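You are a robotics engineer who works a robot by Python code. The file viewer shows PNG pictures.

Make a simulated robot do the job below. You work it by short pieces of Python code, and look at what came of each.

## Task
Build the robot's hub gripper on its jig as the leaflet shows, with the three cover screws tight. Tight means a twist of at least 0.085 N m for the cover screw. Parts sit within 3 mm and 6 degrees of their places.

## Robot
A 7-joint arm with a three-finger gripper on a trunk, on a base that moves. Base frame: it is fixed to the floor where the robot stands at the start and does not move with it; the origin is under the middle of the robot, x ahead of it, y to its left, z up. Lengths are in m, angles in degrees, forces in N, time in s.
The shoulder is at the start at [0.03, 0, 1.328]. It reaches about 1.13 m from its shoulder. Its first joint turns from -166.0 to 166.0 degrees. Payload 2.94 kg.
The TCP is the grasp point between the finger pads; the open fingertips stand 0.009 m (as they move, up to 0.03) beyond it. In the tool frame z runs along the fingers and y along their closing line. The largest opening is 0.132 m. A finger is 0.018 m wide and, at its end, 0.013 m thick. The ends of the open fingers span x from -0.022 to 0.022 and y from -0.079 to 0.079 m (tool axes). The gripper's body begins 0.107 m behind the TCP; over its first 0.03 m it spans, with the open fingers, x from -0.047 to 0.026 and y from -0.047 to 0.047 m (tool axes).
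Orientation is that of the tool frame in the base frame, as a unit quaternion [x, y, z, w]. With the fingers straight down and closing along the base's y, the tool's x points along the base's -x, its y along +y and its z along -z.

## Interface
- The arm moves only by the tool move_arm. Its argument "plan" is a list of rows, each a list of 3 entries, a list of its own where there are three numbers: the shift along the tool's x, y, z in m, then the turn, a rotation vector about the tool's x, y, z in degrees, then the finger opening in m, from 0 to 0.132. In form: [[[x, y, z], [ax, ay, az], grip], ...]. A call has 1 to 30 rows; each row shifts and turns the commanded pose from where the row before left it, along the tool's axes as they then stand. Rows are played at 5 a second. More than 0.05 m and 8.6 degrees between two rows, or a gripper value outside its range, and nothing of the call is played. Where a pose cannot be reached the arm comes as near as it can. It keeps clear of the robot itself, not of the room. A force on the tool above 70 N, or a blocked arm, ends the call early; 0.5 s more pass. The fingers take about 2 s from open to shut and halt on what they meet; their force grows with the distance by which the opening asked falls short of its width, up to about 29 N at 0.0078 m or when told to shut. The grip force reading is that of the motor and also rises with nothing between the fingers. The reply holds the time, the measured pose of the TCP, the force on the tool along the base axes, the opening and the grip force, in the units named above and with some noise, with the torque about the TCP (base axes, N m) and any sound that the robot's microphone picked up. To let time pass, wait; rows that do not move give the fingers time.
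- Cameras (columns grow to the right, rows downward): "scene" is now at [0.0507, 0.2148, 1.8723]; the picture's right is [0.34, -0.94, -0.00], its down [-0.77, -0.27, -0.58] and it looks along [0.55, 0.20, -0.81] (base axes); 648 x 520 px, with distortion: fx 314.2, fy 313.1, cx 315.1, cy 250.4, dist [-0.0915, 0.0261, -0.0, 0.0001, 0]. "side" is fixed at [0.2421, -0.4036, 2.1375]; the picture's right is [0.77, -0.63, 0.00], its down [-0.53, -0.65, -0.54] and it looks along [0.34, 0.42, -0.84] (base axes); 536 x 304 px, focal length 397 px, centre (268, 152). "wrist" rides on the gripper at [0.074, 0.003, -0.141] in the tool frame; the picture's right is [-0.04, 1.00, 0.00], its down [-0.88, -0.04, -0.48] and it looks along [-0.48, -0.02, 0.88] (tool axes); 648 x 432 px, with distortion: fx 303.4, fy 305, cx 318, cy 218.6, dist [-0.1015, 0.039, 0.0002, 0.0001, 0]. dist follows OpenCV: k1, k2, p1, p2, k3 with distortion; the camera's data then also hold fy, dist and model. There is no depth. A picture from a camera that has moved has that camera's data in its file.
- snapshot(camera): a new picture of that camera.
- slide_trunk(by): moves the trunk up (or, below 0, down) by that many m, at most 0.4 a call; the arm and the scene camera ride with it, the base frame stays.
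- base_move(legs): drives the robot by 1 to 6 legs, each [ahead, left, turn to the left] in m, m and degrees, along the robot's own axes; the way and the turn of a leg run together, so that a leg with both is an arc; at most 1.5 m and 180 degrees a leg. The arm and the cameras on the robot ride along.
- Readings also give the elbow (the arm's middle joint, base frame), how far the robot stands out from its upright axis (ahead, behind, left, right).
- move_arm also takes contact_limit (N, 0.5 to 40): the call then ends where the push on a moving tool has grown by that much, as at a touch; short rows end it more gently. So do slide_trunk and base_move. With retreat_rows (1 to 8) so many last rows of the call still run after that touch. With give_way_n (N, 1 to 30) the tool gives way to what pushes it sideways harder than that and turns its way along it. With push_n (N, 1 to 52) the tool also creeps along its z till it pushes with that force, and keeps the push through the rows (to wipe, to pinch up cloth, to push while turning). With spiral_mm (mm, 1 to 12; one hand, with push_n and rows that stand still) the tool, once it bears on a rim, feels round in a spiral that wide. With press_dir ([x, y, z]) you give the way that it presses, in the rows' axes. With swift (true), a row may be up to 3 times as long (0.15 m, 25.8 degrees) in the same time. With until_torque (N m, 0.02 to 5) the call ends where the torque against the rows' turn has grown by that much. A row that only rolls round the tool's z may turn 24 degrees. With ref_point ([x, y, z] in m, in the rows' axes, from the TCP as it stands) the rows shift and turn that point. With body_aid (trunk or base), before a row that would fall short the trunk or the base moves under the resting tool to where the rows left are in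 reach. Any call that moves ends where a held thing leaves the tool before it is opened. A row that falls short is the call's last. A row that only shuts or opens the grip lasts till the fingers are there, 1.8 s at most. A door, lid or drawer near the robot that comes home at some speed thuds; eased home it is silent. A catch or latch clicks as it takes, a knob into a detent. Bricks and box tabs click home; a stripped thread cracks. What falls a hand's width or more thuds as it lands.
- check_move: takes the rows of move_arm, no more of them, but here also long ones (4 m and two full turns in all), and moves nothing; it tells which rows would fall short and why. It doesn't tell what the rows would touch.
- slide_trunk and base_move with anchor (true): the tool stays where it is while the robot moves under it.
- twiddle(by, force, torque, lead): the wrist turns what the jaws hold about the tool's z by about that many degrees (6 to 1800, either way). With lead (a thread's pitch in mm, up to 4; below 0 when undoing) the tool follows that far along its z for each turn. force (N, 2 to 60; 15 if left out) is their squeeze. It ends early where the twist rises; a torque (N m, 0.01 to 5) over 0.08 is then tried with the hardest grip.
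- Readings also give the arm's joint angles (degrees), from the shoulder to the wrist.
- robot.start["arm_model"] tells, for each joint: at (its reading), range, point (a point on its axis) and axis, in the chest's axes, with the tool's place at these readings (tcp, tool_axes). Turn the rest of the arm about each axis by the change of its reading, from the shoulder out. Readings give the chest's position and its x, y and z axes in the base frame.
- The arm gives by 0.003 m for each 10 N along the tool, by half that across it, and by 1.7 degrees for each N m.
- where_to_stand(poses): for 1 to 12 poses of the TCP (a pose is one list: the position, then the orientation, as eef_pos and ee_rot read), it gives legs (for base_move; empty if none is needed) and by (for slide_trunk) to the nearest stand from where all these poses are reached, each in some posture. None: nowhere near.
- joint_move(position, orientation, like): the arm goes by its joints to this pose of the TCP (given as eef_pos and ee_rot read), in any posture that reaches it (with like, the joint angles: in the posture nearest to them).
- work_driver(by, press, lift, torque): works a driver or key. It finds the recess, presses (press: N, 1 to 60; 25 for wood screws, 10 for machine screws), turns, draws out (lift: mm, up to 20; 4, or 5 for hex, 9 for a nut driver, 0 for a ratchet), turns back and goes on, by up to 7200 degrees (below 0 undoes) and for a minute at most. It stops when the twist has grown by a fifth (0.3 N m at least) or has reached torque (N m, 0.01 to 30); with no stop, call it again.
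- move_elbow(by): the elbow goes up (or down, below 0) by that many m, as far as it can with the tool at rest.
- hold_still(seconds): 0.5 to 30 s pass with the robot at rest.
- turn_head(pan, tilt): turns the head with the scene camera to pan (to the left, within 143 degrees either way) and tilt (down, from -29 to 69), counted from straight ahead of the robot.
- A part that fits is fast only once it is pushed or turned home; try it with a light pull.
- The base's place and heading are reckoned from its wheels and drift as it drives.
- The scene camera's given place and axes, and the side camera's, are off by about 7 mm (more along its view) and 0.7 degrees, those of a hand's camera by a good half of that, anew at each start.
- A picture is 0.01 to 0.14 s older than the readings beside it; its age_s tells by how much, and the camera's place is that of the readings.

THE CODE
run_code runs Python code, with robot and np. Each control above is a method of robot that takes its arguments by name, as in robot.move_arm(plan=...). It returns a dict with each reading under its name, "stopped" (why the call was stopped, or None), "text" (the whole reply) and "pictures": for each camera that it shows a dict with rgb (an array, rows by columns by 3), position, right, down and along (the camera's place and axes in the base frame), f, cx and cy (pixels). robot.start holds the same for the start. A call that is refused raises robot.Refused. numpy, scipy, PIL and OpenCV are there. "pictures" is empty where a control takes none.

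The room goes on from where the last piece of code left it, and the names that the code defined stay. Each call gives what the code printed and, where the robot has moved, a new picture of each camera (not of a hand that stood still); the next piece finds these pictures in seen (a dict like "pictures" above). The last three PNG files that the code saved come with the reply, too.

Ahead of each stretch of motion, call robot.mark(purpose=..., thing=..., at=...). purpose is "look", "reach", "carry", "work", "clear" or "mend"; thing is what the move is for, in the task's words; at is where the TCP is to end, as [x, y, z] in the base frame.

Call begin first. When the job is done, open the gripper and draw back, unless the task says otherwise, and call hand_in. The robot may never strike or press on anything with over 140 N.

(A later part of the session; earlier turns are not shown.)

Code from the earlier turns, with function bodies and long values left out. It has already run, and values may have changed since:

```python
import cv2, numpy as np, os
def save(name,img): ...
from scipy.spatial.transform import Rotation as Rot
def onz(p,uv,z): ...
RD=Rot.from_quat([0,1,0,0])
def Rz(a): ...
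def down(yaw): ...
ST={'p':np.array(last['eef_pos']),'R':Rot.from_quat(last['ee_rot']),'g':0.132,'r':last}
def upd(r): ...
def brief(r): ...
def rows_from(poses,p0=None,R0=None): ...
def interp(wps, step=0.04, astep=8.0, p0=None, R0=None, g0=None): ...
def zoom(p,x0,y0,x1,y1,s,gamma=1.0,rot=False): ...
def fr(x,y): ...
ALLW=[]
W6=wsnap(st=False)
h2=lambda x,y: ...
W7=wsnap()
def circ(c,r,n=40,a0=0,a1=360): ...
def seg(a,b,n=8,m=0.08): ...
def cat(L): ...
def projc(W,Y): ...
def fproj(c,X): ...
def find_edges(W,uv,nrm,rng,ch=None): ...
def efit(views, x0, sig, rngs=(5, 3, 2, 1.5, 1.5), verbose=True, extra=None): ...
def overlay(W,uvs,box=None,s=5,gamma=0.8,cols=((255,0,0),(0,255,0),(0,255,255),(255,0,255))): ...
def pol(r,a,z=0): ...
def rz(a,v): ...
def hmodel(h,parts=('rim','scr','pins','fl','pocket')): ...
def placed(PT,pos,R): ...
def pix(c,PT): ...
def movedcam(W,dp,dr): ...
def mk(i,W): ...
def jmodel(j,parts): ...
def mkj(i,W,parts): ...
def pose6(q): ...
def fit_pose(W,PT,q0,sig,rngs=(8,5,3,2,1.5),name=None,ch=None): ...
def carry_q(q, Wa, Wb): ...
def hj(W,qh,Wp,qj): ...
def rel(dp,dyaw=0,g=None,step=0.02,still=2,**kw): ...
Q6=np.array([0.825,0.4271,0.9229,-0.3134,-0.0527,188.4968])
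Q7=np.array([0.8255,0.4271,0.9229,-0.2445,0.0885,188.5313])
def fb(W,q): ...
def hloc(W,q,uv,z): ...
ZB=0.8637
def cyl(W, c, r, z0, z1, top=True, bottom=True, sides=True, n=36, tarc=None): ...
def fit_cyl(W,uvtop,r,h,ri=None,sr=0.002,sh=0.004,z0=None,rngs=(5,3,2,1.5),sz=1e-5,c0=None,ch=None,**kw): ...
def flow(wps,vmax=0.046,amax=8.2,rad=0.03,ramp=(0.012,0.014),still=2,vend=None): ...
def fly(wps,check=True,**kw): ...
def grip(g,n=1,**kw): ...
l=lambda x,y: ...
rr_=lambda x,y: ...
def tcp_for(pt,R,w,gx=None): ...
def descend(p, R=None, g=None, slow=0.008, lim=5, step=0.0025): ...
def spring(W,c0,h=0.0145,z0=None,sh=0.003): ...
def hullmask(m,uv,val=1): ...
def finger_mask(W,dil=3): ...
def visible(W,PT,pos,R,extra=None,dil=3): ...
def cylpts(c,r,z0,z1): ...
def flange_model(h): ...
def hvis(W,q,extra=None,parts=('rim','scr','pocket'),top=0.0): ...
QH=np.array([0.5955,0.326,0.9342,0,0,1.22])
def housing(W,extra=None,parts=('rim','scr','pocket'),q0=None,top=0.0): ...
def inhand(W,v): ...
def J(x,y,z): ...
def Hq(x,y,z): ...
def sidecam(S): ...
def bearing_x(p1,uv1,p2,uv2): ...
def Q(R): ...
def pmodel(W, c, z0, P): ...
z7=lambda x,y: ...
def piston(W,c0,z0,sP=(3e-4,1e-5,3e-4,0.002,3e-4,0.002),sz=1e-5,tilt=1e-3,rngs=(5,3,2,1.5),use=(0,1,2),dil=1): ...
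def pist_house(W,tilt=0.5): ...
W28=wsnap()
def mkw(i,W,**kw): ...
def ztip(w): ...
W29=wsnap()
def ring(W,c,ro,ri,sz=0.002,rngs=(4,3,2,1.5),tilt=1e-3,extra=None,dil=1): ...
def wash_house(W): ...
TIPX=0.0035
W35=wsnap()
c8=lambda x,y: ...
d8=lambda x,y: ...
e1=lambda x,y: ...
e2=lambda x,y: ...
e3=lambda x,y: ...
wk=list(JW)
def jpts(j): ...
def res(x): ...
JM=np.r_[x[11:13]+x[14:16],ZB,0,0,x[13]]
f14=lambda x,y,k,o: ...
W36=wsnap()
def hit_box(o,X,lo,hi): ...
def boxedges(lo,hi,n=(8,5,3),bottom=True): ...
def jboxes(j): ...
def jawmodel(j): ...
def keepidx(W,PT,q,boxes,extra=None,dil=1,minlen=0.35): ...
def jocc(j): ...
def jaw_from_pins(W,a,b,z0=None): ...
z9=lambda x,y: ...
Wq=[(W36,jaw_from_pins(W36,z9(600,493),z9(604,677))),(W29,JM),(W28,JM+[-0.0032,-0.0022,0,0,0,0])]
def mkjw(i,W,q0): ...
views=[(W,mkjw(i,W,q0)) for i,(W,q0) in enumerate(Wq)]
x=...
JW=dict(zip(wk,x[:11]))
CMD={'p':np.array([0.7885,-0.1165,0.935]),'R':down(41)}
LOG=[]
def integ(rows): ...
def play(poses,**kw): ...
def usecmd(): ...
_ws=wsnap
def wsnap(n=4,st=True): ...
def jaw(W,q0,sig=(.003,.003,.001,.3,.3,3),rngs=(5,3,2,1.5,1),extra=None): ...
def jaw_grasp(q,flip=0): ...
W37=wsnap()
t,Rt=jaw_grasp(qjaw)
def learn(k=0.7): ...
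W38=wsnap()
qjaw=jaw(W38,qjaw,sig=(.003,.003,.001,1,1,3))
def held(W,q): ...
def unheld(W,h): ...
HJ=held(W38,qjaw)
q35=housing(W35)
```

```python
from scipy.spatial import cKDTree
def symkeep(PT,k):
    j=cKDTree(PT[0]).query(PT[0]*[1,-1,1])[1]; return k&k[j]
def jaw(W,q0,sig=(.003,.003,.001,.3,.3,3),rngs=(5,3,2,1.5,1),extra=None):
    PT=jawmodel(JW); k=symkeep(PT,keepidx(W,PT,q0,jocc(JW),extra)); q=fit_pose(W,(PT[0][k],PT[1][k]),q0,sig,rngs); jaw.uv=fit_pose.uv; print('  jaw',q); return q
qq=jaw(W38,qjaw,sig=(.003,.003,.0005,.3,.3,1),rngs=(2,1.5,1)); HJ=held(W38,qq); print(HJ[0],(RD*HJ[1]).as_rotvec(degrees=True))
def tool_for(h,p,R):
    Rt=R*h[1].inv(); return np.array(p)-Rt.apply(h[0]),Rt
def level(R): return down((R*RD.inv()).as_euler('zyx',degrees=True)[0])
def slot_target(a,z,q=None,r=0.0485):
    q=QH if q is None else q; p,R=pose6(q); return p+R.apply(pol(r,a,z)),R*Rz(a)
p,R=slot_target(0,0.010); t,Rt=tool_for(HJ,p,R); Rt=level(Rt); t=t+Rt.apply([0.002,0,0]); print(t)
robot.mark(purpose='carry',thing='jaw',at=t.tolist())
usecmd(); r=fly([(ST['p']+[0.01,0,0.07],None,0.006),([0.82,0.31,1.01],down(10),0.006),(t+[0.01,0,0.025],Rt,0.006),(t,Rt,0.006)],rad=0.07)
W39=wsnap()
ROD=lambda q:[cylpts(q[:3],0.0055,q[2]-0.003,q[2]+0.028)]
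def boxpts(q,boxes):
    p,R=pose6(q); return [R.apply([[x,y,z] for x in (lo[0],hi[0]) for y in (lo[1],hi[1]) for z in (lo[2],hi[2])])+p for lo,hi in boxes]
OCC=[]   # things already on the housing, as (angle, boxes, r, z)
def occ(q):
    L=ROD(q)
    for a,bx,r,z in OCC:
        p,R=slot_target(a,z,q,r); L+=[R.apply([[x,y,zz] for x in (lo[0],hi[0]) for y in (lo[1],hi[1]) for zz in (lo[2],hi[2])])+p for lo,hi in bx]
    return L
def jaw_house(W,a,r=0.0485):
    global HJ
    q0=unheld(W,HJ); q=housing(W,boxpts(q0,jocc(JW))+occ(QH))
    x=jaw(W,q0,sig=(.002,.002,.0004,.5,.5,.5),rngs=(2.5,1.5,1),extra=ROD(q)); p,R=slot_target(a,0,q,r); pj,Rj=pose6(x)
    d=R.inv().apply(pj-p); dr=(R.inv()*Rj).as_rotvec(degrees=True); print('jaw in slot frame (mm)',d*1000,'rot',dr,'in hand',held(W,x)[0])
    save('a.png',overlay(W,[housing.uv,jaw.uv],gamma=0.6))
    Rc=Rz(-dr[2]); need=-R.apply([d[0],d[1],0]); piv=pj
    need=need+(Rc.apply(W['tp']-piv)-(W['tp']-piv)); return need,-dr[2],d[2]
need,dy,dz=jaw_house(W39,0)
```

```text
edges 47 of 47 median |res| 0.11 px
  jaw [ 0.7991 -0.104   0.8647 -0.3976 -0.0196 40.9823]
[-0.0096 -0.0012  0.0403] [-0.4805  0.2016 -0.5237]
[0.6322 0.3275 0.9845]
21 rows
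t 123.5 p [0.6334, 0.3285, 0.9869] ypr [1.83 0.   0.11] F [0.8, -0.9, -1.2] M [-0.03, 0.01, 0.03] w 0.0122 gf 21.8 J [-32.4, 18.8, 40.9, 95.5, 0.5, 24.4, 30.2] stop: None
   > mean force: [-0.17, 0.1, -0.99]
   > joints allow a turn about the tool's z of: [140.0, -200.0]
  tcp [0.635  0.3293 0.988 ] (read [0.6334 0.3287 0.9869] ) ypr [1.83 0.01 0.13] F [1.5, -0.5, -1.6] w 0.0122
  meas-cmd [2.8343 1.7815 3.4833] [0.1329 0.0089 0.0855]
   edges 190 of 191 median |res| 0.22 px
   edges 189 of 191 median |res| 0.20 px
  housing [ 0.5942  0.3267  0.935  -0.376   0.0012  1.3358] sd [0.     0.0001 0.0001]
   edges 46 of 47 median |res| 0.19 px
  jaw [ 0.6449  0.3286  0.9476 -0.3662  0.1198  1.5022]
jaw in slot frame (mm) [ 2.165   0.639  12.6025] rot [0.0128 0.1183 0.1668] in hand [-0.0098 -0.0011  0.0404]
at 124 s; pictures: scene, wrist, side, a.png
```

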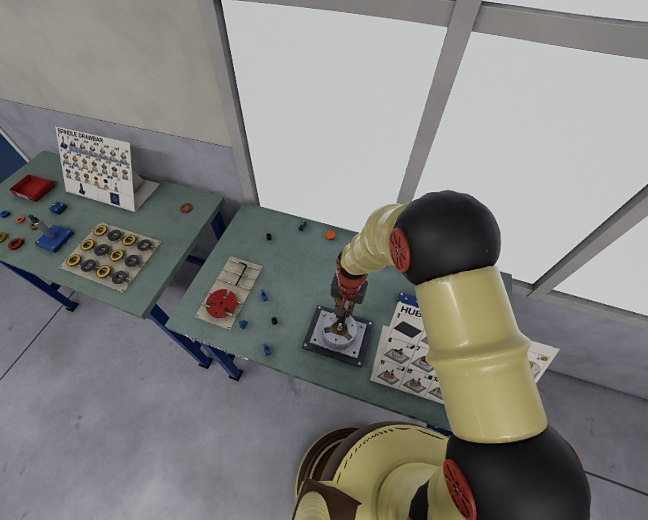

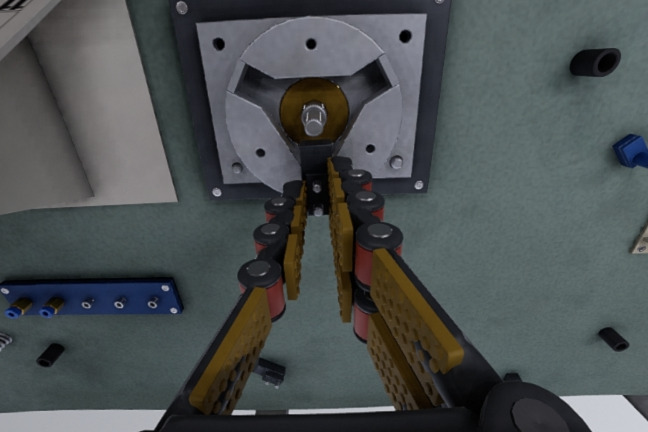

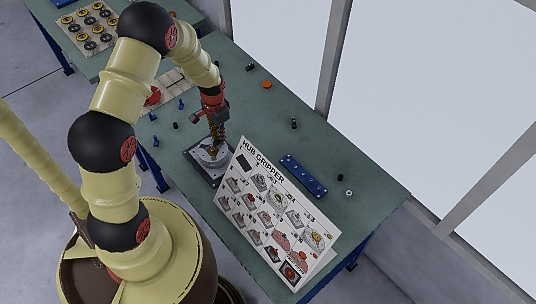

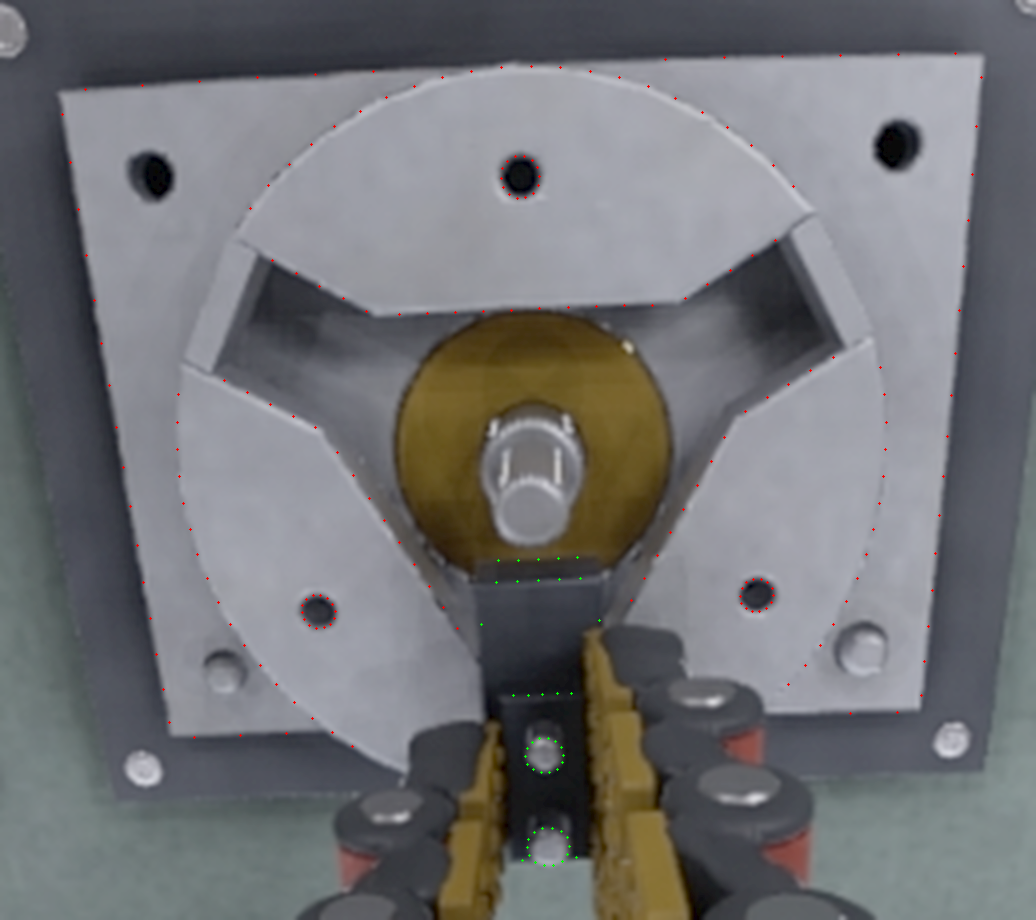

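```python
r=rel(need*0.85+[0,0,-(dz-0.002)],dy,step=0.005,still=3)
W40=wsnap(); need,dy,dz=jaw_house(W40,0,0.0483)
```

```text
t 125.3 p [0.6341, 0.3268, 0.9755] ypr [1.83 0.   0.11] F [-0.5, 0.0, -0.5] M [0.02, 0.0, -0.02] w 0.0122 gf 21.6 J [-32.3, 19.9, 41.5, 95.1, 0.5, 23.2, 30.2] stop: None
   > mean force: [-0.13, 0.0, -1.09]
   > joints allow a turn about the tool's z of: [140.0, -200.0]
  tcp [0.6335 0.3277 0.9751] (read [0.6341 0.3269 0.9755] ) ypr [1.78 0.15 0.13] F [0.4, 0.5, -0.7] w 0.0122
  meas-cmd [3.1137 0.7873 1.1978] [0.1281 0.15   0.2021]
   edges 187 of 187 median |res| 0.22 px
   edges 189 of 189 median |res| 0.23 px
  housing [ 0.5934  0.3269  0.9344 -0.342   0.0902  1.3145] sd [0.     0.0001 0.0001]
   edges 37 of 39 median |res| 0.23 px
  jaw [ 0.6433  0.327   0.9346 -0.2956  0.1664  1.2926]
jaw in slot frame (mm) [ 1.6015 -1.0516  0.2755] rot [ 0.0481  0.0751 -0.0217] in hand [-0.0099 -0.0011  0.0405]
at 126 s; pictures: scene, wrist, side, a.png
```

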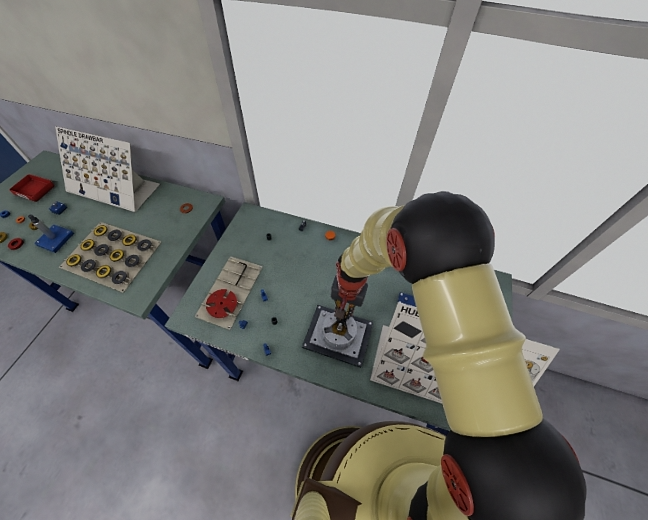

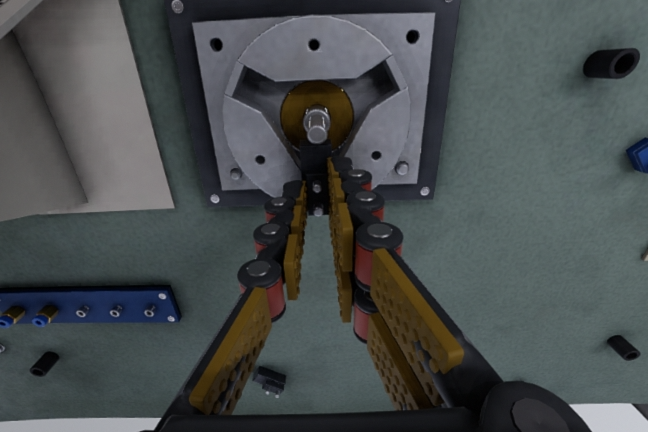

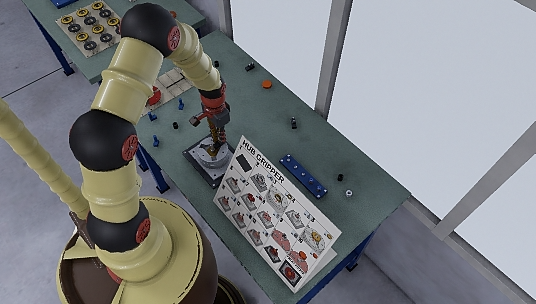

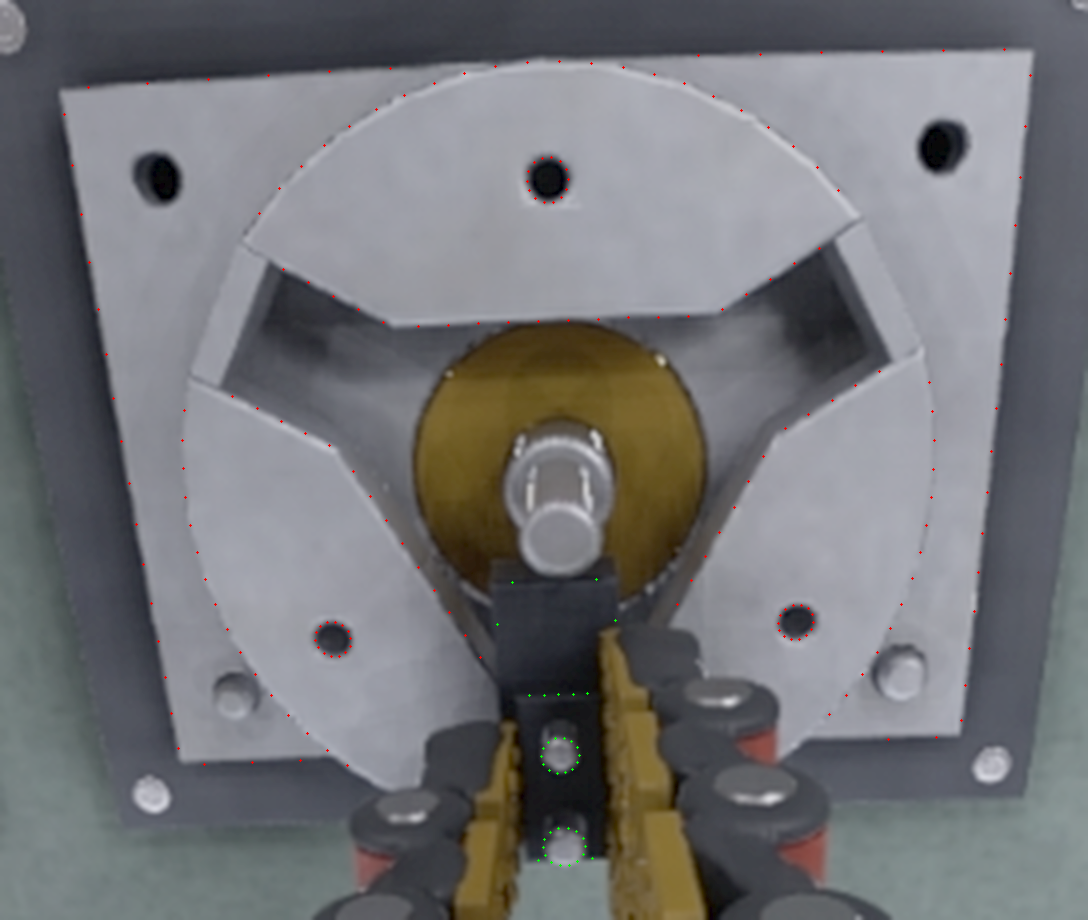

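```python
r=rel(need+[0,0,0.0002],dy,still=3)
W41=wsnap(); need,dy,dz=jaw_house(W41,0,0.0483)
```

```text
t 126.7 p [0.6325, 0.3297, 0.9744] ypr [1.83 0.   0.11] F [0.4, 0.1, -1.9] M [0.0, -0.02, 0.0] w 0.0122 gf 21.8 J [-32.5, 19.9, 41.5, 95.1, 0.5, 23.2, 30.3] stop: None
   > mean force: [-0.42, -0.02, -0.89]
   > joints allow a turn about the tool's z of: [140.0, -200.0]
  tcp [0.6323 0.3286 0.9748] (read [0.6324 0.3298 0.9744] ) ypr [1.81 0.07 0.13] F [-0.4, -0.1, -1.6] w 0.0122
  meas-cmd [3.5244 0.7032 0.7075] [0.1257 0.0732 0.2101]
   edges 187 of 187 median |res| 0.23 px
   edges 187 of 187 median |res| 0.22 px
  housing [ 0.5935  0.3265  0.9342 -0.3858  0.0392  1.3378] sd [0.     0.0001 0.0001]
   edges 38 of 39 median |res| 0.22 px
  jaw [ 0.6421  0.3279  0.9343 -0.3436  0.1122  1.4077]
jaw in slot frame (mm) [0.4098 0.2863 0.2213] rot [0.0439 0.0719 0.0702] in hand [-0.0099 -0.0011  0.0405]
at 127 s; pictures: scene, wrist, side, a.png
```

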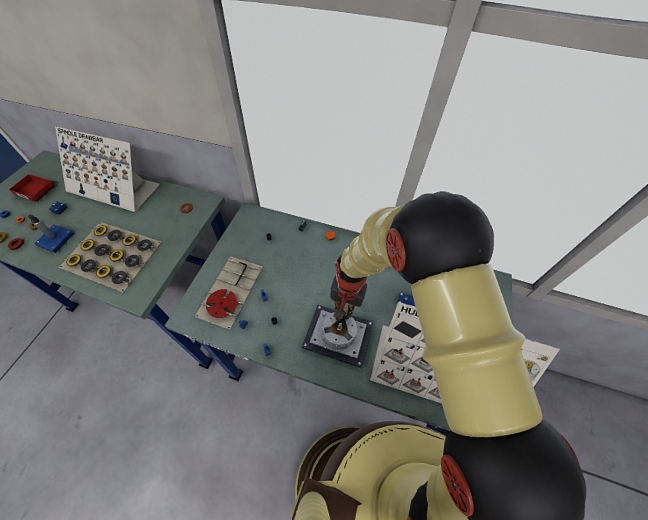

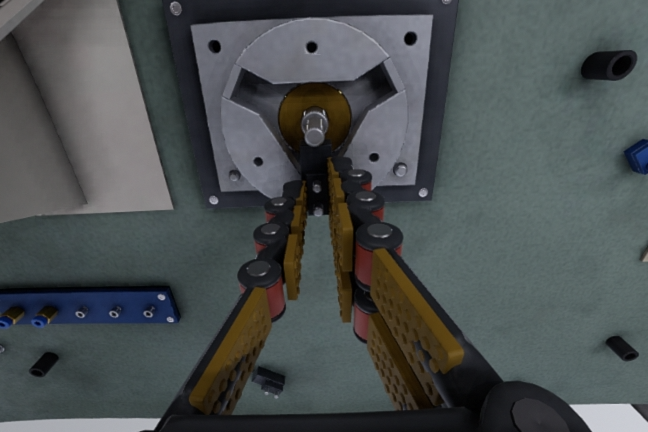

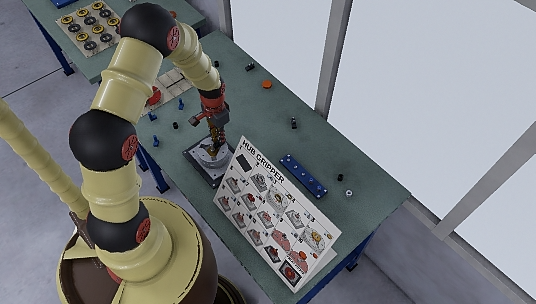

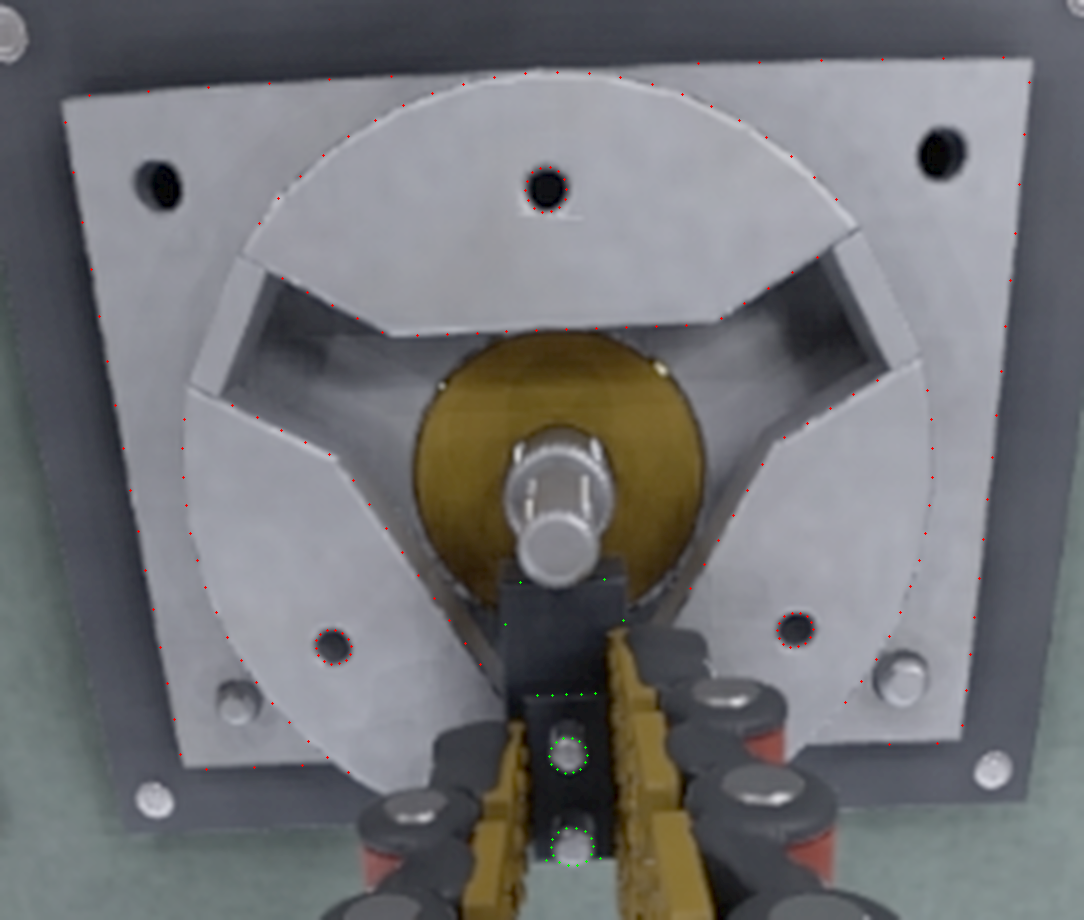

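```python
def sink(need,dy,depth,lim=5,step=0.0015):
    p=ST['p']+need; R=Rz(dy)*ST['R']
    return play(interp([(p,R,None),(p+[0,0,-depth],R,None,step)]),contact_limit=lim)
r=sink(need*0.8,dy,0.0155)
W42=wsnap(); need,dy,dz=jaw_house(W42,0)
```

```text
t 130.3 p [0.6323, 0.3289, 0.9601] ypr [ 1.72 -0.23  0.12] F [2.5, -1.2, 0.5] M [-0.05, -0.16, -0.01] w 0.0122 gf 21.8 J [-32.8, 21.3, 42.2, 94.4, -0.1, 21.7, 31.2] stop: stopped in row 12: the force on the tool changed by as much as was asked; the commanded pose now lies on the row's line, as far along as the tool got
   > joints allow a turn about the tool's z of: [140.0, -200.0]
   > stopped in row 12: the force on the tool changed by as much as was asked; the commanded pose now lies on the row's line, as far along as the tool got
  tcp [0.6319 0.3283 0.9613] (read [0.6323 0.3289 0.9601] ) ypr [ 1.69 -0.21  0.04] F [2.5, -2.5, 0.1] w 0.0122
  meas-cmd [-0.3585 -0.6085  1.1772] [ 0.0442 -0.2055  0.1598]
   edges 179 of 180 median |res| 0.21 px
   edges 180 of 181 median |res| 0.22 px
  housing [ 0.5936  0.3264  0.9352 -0.363  -0.0373  1.2358] sd [0.     0.0001 0.0001]
   edges 35 of 37 median |res| 0.25 px
  jaw [ 0.642   0.3274  0.9209 -0.4246 -0.0807  1.1641]
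jaw in slot frame (mm) [ -0.1711   0.0245 -14.3862] rot [-0.0625 -0.0421 -0.0718] in hand [-0.0099 -0.0012  0.0404]
at 131 s; pictures: scene, wrist, side, a.png
```

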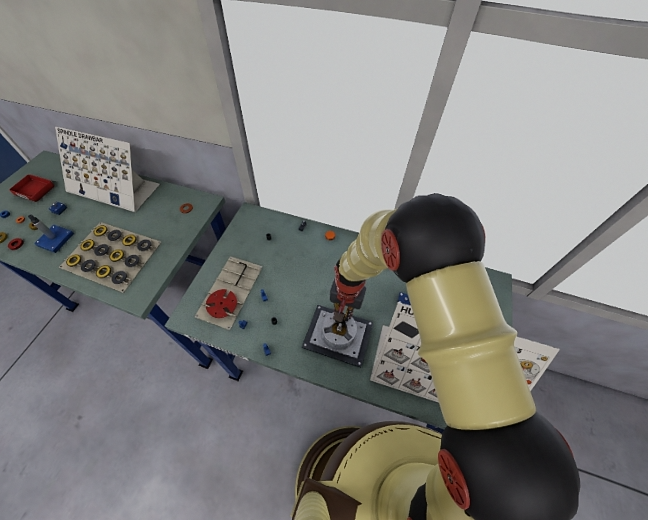

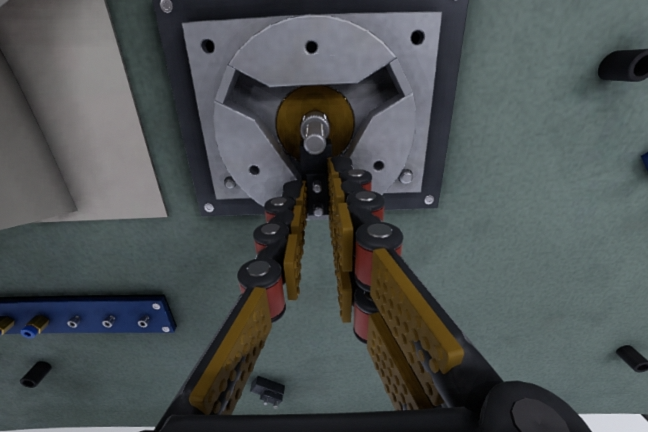

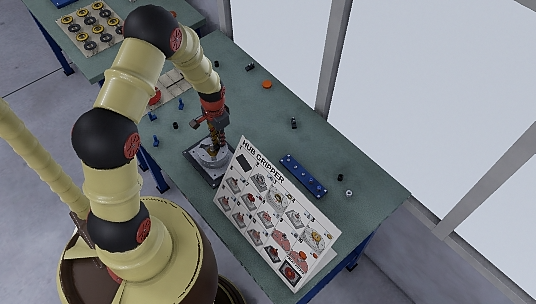

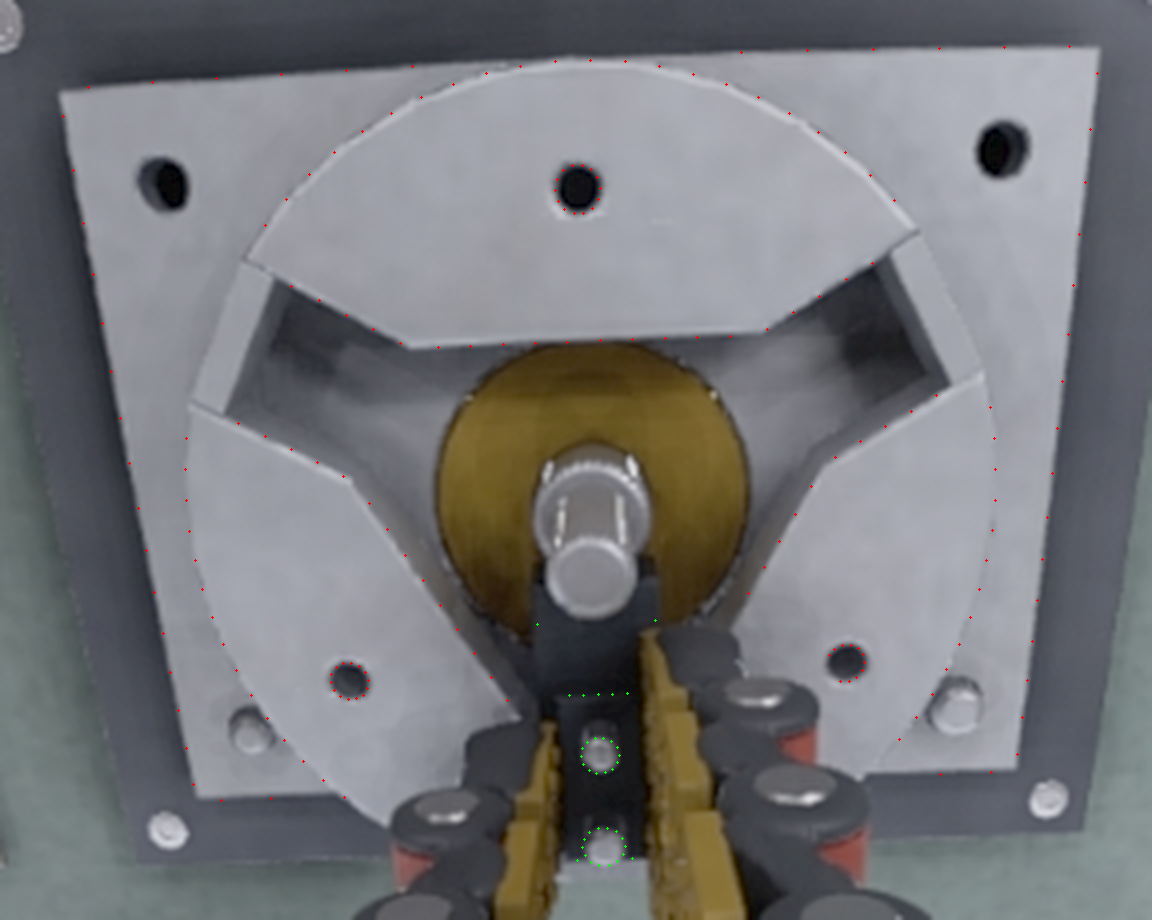

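```python
robot.mark(purpose='clear',thing='jaw',at=(ST['p']+[0,0,0.04]).tolist())
r=grip(0.028); W43=wsnap(); q=housing(W43,occ(QH)); p,R=slot_target(0,-0.014,q); x=jaw(W43,np.r_[p,q[3:]],extra=ROD(q),rngs=(3,2,1.5,1)); print('jaw 1 in slot',R.inv().apply(x[:3]-p)*1000+[0,0,-14],x[3:]-q[3:])
OCC.append((0,jocc(JW),0.0485,-0.014))
qjaw=np.array([0.9405,0.277,ZB,0,0,57.1]); t,Rt=jaw_grasp(qjaw)
robot.mark(purpose='reach',thing='jaw',at=(t+[0,0,0.026]).tolist())
r=fly([(ST['p']+[0,0,0.045],None,0.028),(t+[-0.03,0,0.07],Rt,0.028),(t+[0,0,0.026],Rt,0.028)],rad=0.04)
W44=wsnap(); qjaw=jaw(W44,qjaw,rngs=(7,5,3,2,1.5,1)); t,Rt=jaw_grasp(qjaw); print('off',t-ST['p'],(Rt*ST['R'].inv()).as_rotvec(degrees=True))
save('a.png',overlay(W44,jaw.uv,(260,120,380,240),9,0.5))
```

```text
t 131.8 p [0.6318, 0.3302, 0.9602] ypr [ 1.26  0.   -0.  ] F [-0.4, 0.4, -0.8] M [-0.01, 0.02, 0.01] w 0.0279 gf 0.2 J [-32.8, 21.3, 42.2, 94.4, -0.1, 21.8, 31.6] stop: None
   > mean force: [1.22, -1.19, -0.14]
   > joints allow a turn about the tool's z of: [140.0, -200.0]
  tcp [0.6312 0.3294 0.9619] (read [0.6318 0.3303 0.9603] ) ypr [ 1.19 -0.03  0.08] F [-0.2, 0.3, 0.7] w 0.0279
  meas-cmd [-1.0934  0.5195  1.8473] [ 0.0771 -0.0302 -0.3404]
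   edges 175 of 175 median |res| 0.20 px
   edges 175 of 175 median |res| 0.20 px
  housing [ 0.5937  0.3272  0.9358 -0.2501  0.0987  1.1927] sd [0.     0.     0.0001]
   edges 63 of 63 median |res| 0.33 px
  jaw [ 0.6424  0.3284  0.9208 -0.2163  0.0124  1.1799]
jaw 1 in slot [  0.2466   0.2511 -14.8684] [ 0.0338 -0.0862 -0.0128]
16 rows
t 135.6 p [0.9338, 0.2682, 0.9265] ypr [57.33  0.1  -0.05] F [0.2, 0.1, -0.2] M [0.0, -0.01, 0.0] w 0.0279 gf 0.0 J [-16.2, 56.5, 23.1, 53.2, 0.2, 46.9, -41.2] stop: None
   > mean force: [0.8, -0.03, -0.38]
   > joints allow a turn about the tool's z of: [210.0, -130.0]
  tcp [0.9319 0.2686 0.9275] (read [0.9337 0.2684 0.9264] ) ypr [57.36  0.13 -0.1 ] F [-0.1, -0.3, 0.4] w 0.0279
  meas-cmd [-4.18   -1.8698  0.253 ] [-0.0198  0.1046 -0.0829]
   edges 75 of 76 median |res| 0.18 px
  jaw [ 0.9421  0.2747  0.8637 -0.0443  0.0215 55.8618]
off [ 0.0042 -0.0015 -0.0243] [ 0.0951 -0.136  -1.4957]
at 136 s; pictures: scene, wrist, side, a.png
```

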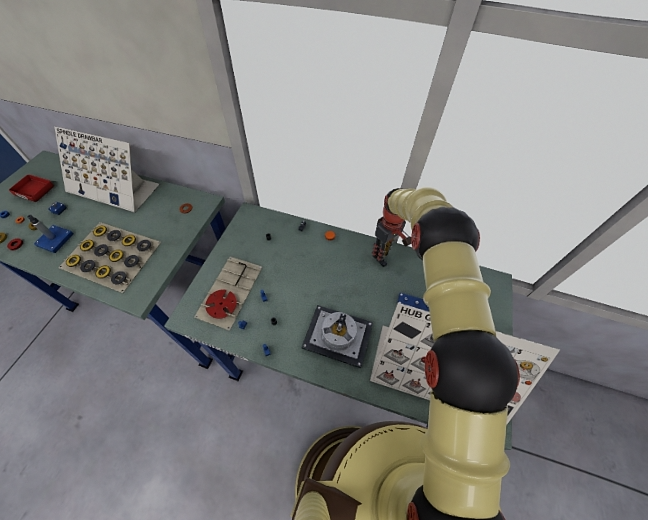

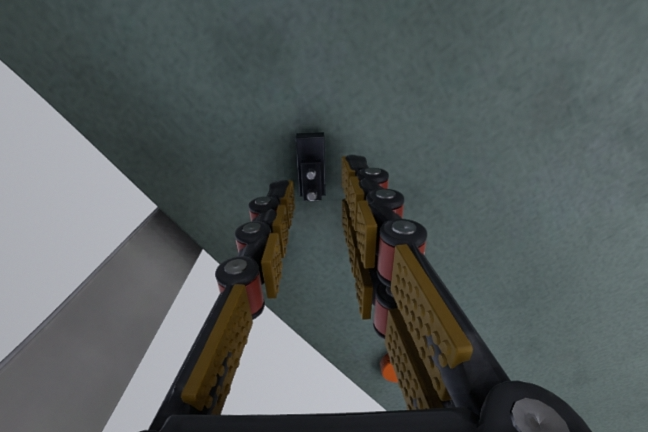

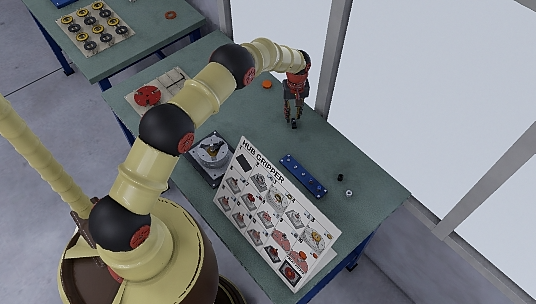

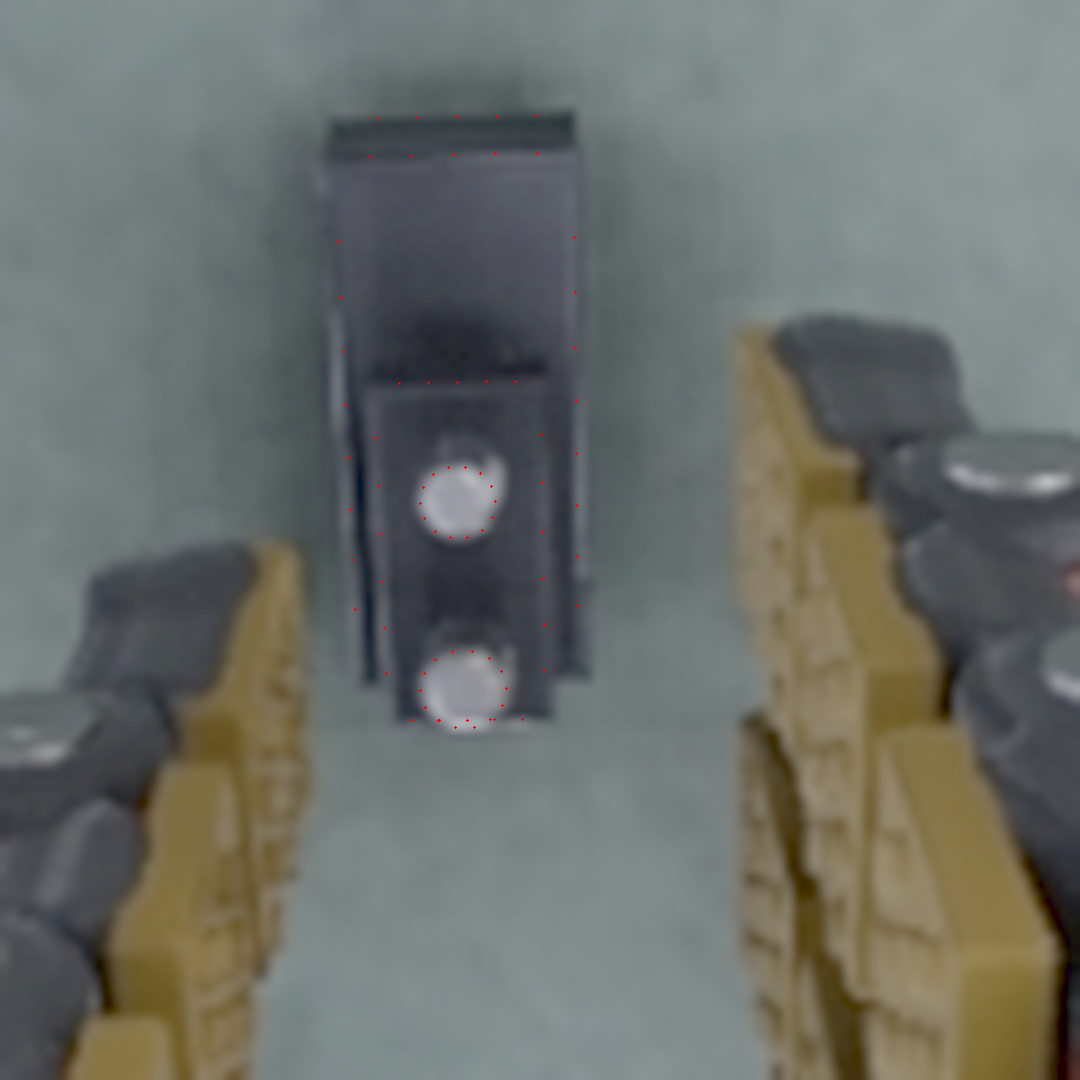

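```python
def jaw_grasp(q,flip=0):
    R=down(q[5]+flip); return tcp_for(q[:3]+rz(q[5],[-0.013,0,0.0143+TIPX]),R,0.013),R
def pick_jaw(qjaw):
    global HJ
    t,Rt=jaw_grasp(qjaw); robot.mark(purpose='reach',thing='jaw',at=t.tolist())
    r=play(flow([(t+[0,0,0.014],Rt,0.028),(t+[0,0,0.0005],Rt,0.028)],vmax=0.012,rad=0.006))
    W=wsnap(); q=jaw(W,qjaw); t,Rt=jaw_grasp(q); off=t-ST['p']; print('off',off)
    save('a.png',overlay(W,jaw.uv,(260,120,380,240),9,0.5))
    if np.abs(off).max()>0.004: return q
    r=play([(t,Rt,0.022),(t,Rt,0.022),(t,Rt,0.006)])
    W=wsnap(); q=jaw(W,q,sig=(.003,.003,.0007,.3,.3,2),rngs=(3,2,1.5,1)); HJ=held(W,q); print(HJ[0],(RD*HJ[1]).as_rotvec(degrees=True))
    save('b.png',overlay(W,jaw.uv,(260,120,380,240),9,0.5)); return q
qjaw=pick_jaw(qjaw)
```

```text
t 137.3 p [0.9389, 0.2699, 0.9048] ypr [56.1  -0.3   0.16] F [-0.6, 0.3, -0.4] M [-0.01, 0.02, 0.04] w 0.0279 gf 0.1 J [-16.1, 59.5, 22.7, 51.0, 0.1, 46.1, -40.0] stop: None
   > mean force: [0.0, 0.03, -0.04]
   > joints allow a turn about the tool's z of: [210.0, -130.0]
  tcp [0.9384 0.2687 0.9036] (read [0.9391 0.27   0.9047] ) ypr [56.03 -0.03  0.12] F [-0.2, 0.3, 0.1] w 0.0279
  meas-cmd [-1.8704 -0.2513 -0.2272] [0.0964 0.0733 0.0892]
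   edges 76 of 76 median |res| 0.24 px
  jaw [ 0.9423  0.2756  0.8636  0.049   0.2174 56.5732]
off [-0.002  -0.0009 -0.0002]
t 140.2 p [0.9363, 0.2676, 0.9046] ypr [56.46 -0.11 -0.2 ] F [-0.1, 0.5, 0.9] M [0.0, -0.03, 0.02] w 0.0126 gf 21.6 J [-16.1, 59.3, 22.8, 51.3, -0.1, 46.3, -40.3] stop: None
   > mean force: [-0.25, 0.03, -0.1]
   > joints allow a turn about the tool's z of: [210.0, -130.0]
  tcp [0.9357 0.2675 0.9049] (read [0.9361 0.2677 0.9046] ) ypr [56.4   0.08 -0.22] F [1.2, -0.2, -0.2] w 0.0126
  meas-cmd [-2.5727 -0.6381  1.3154] [-0.1202  0.1482 -0.0852]
   edges 45 of 45 median |res| 0.22 px
  jaw [ 0.9421  0.2755  0.864   0.0062  0.2254 56.2382]
[-0.0104 -0.0009  0.0409] [ 0.2485 -0.1022 -0.1603]
at 141 s; pictures: scene, wrist, side, a.png, b.png
```

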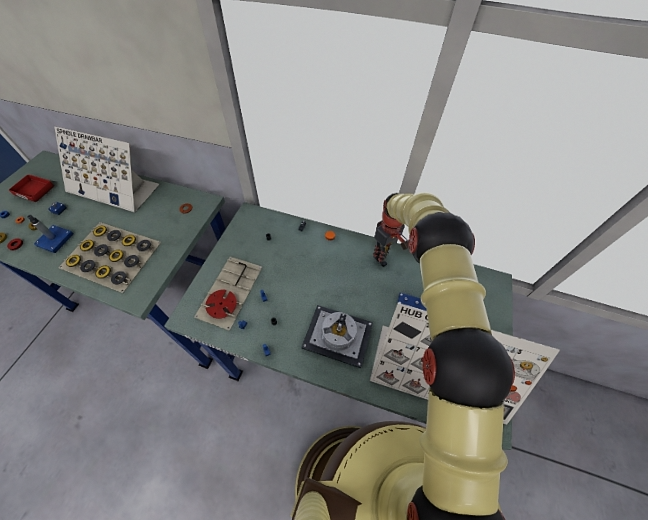

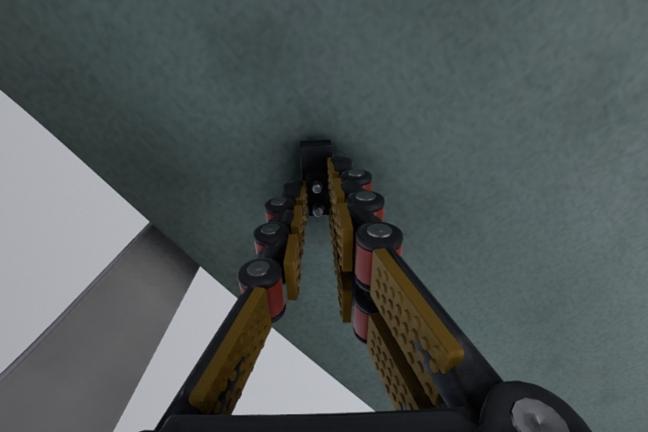

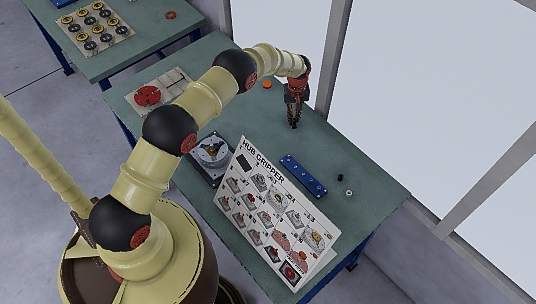

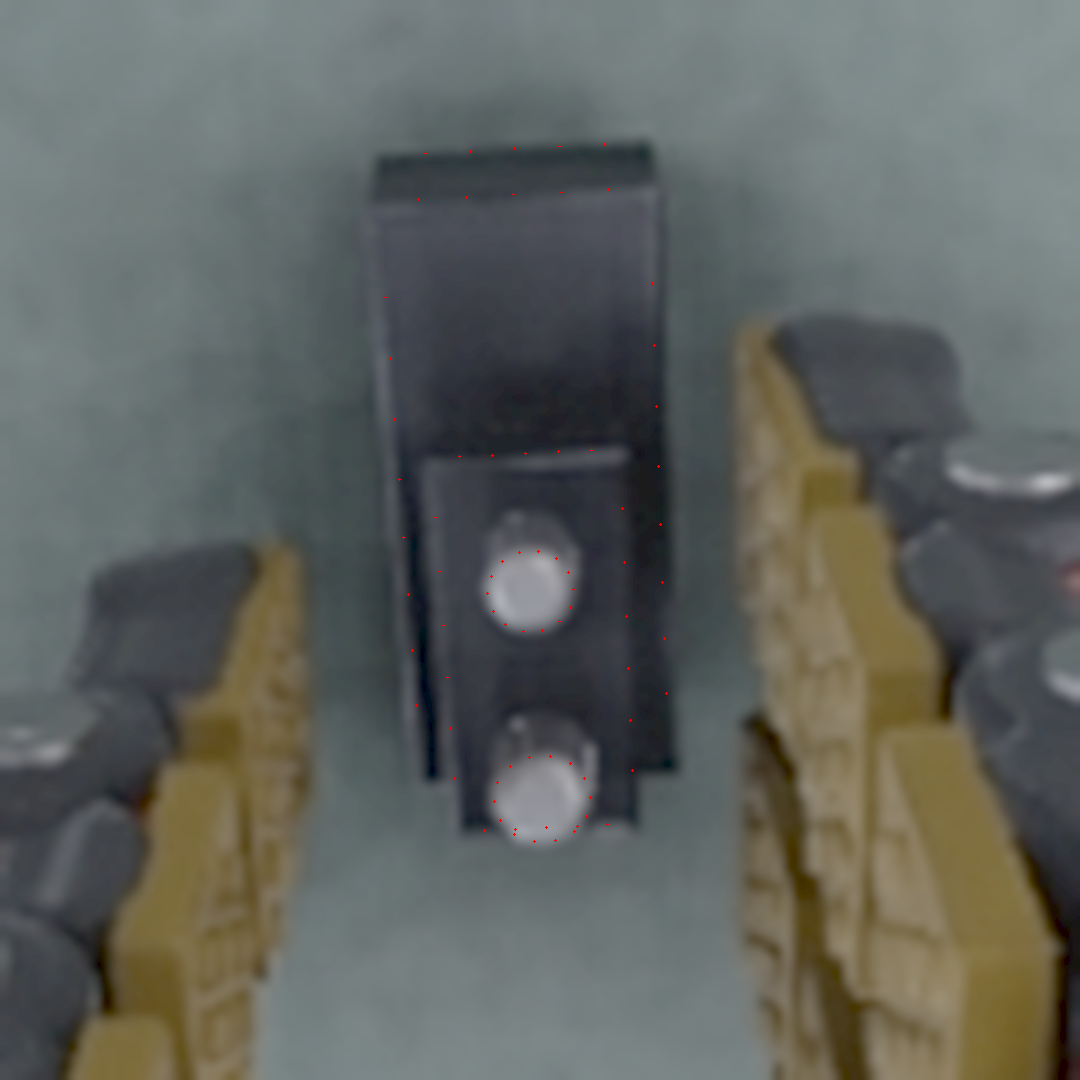

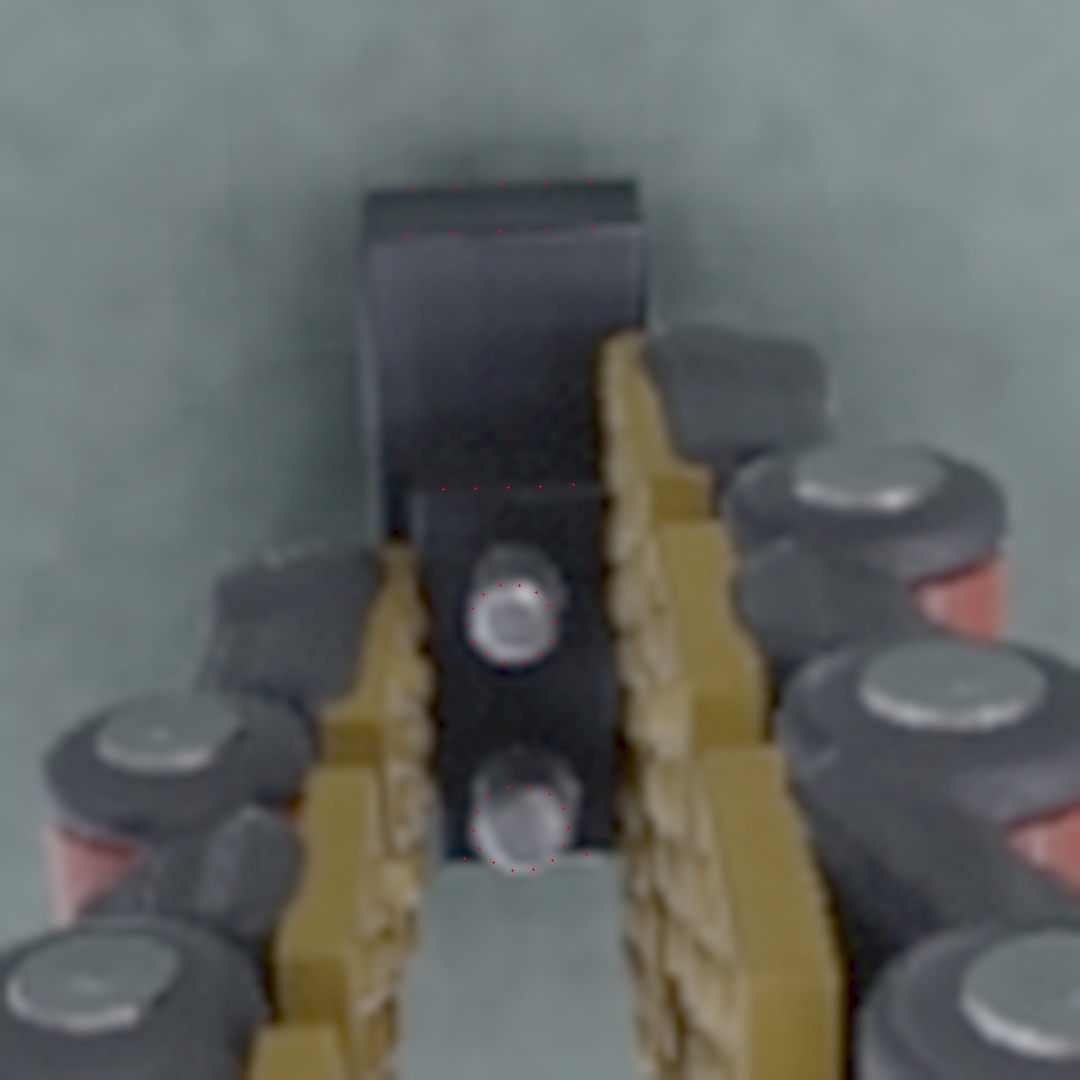

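```python
RJ=RD.inv()*Rot.from_rotvec([-0.42,0.15,-0.45],degrees=True)
def refit_held():
    global HJ
    W=ALLW[-1]; q=jaw(W,unheld(W,(HJ[0],RJ)),sig=(.002,.002,.0004,.1,.1,.3),rngs=(2,1.5,1)); HJ=held(W,q); print(HJ[0],(RD*HJ[1]).as_rotvec(degrees=True))
refit_held()
QH=np.array([0.5955,0.3265,0.9348,0,0,1.25])
p,R=slot_target(120,0.008); t,Rt=tool_for(HJ,p,R); Rt=level(Rt); t=t+Rt.apply([0.002,0,0]); print(t)
robot.mark(purpose='carry',thing='jaw',at=t.tolist())
r=fly([(ST['p']+[-0.005,0,0.06],None,0.006),(t+[0.04,0.02,0.045],Rt,0.006),(t+[0,0,0.025],Rt,0.006),(t,Rt,0.006)],rad=0.05,still=3)
W=wsnap(); need,dy,dz=jaw_house(W,120,0.0484)
```

```text
edges 45 of 45 median |res| 0.18 px
  jaw [ 0.9423  0.2752  0.864  -0.5695 -0.1954 55.9843]
[-0.0103 -0.0013  0.0409] [-0.4213  0.1426 -0.4154]
[0.576  0.3569 0.9836]
18 rows
t 144.6 p [0.5768, 0.3545, 0.9819] ypr [121.95  -0.11   0.2 ] F [-0.2, 0.4, -0.8] M [0.05, -0.01, 0.0] w 0.0126 gf 22.0 J [-39.1, 15.8, 43.5, 99.0, -0.1, 21.2, -82.7] stop: None
   > mean force: [-0.24, 0.07, -1.01]
   > joints allow a turn about the tool's z of: [250.0, -90.0]
  tcp [0.5758 0.3555 0.9826] (read [0.5767 0.3544 0.9821] ) ypr [122.01  -0.32   0.12] F [0.4, 0.5, -0.3] w 0.0126
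  meas-cmd [-2.5143 -1.3518  1.0566] [ 0.0025 -0.1736  0.2559]
   edges 151 of 152 median |res| 0.23 px
   edges 151 of 152 median |res| 0.22 px
  housing [ 0.5968  0.3251  0.9351 -0.0226 -0.3492  1.4706] sd [0.0001 0.0001 0.0001]
   edges 36 of 37 median |res| 0.25 px
  jaw [  0.5718   0.3651   0.9418   0.4058  -0.6761 121.4698]
jaw in slot frame (mm) [-1.2823  0.4433  6.8867] rot [-0.5025 -0.1947 -0.0021] in hand [-0.0102 -0.0015  0.0408]
at 145 s; pictures: scene, wrist, side, a.png
```

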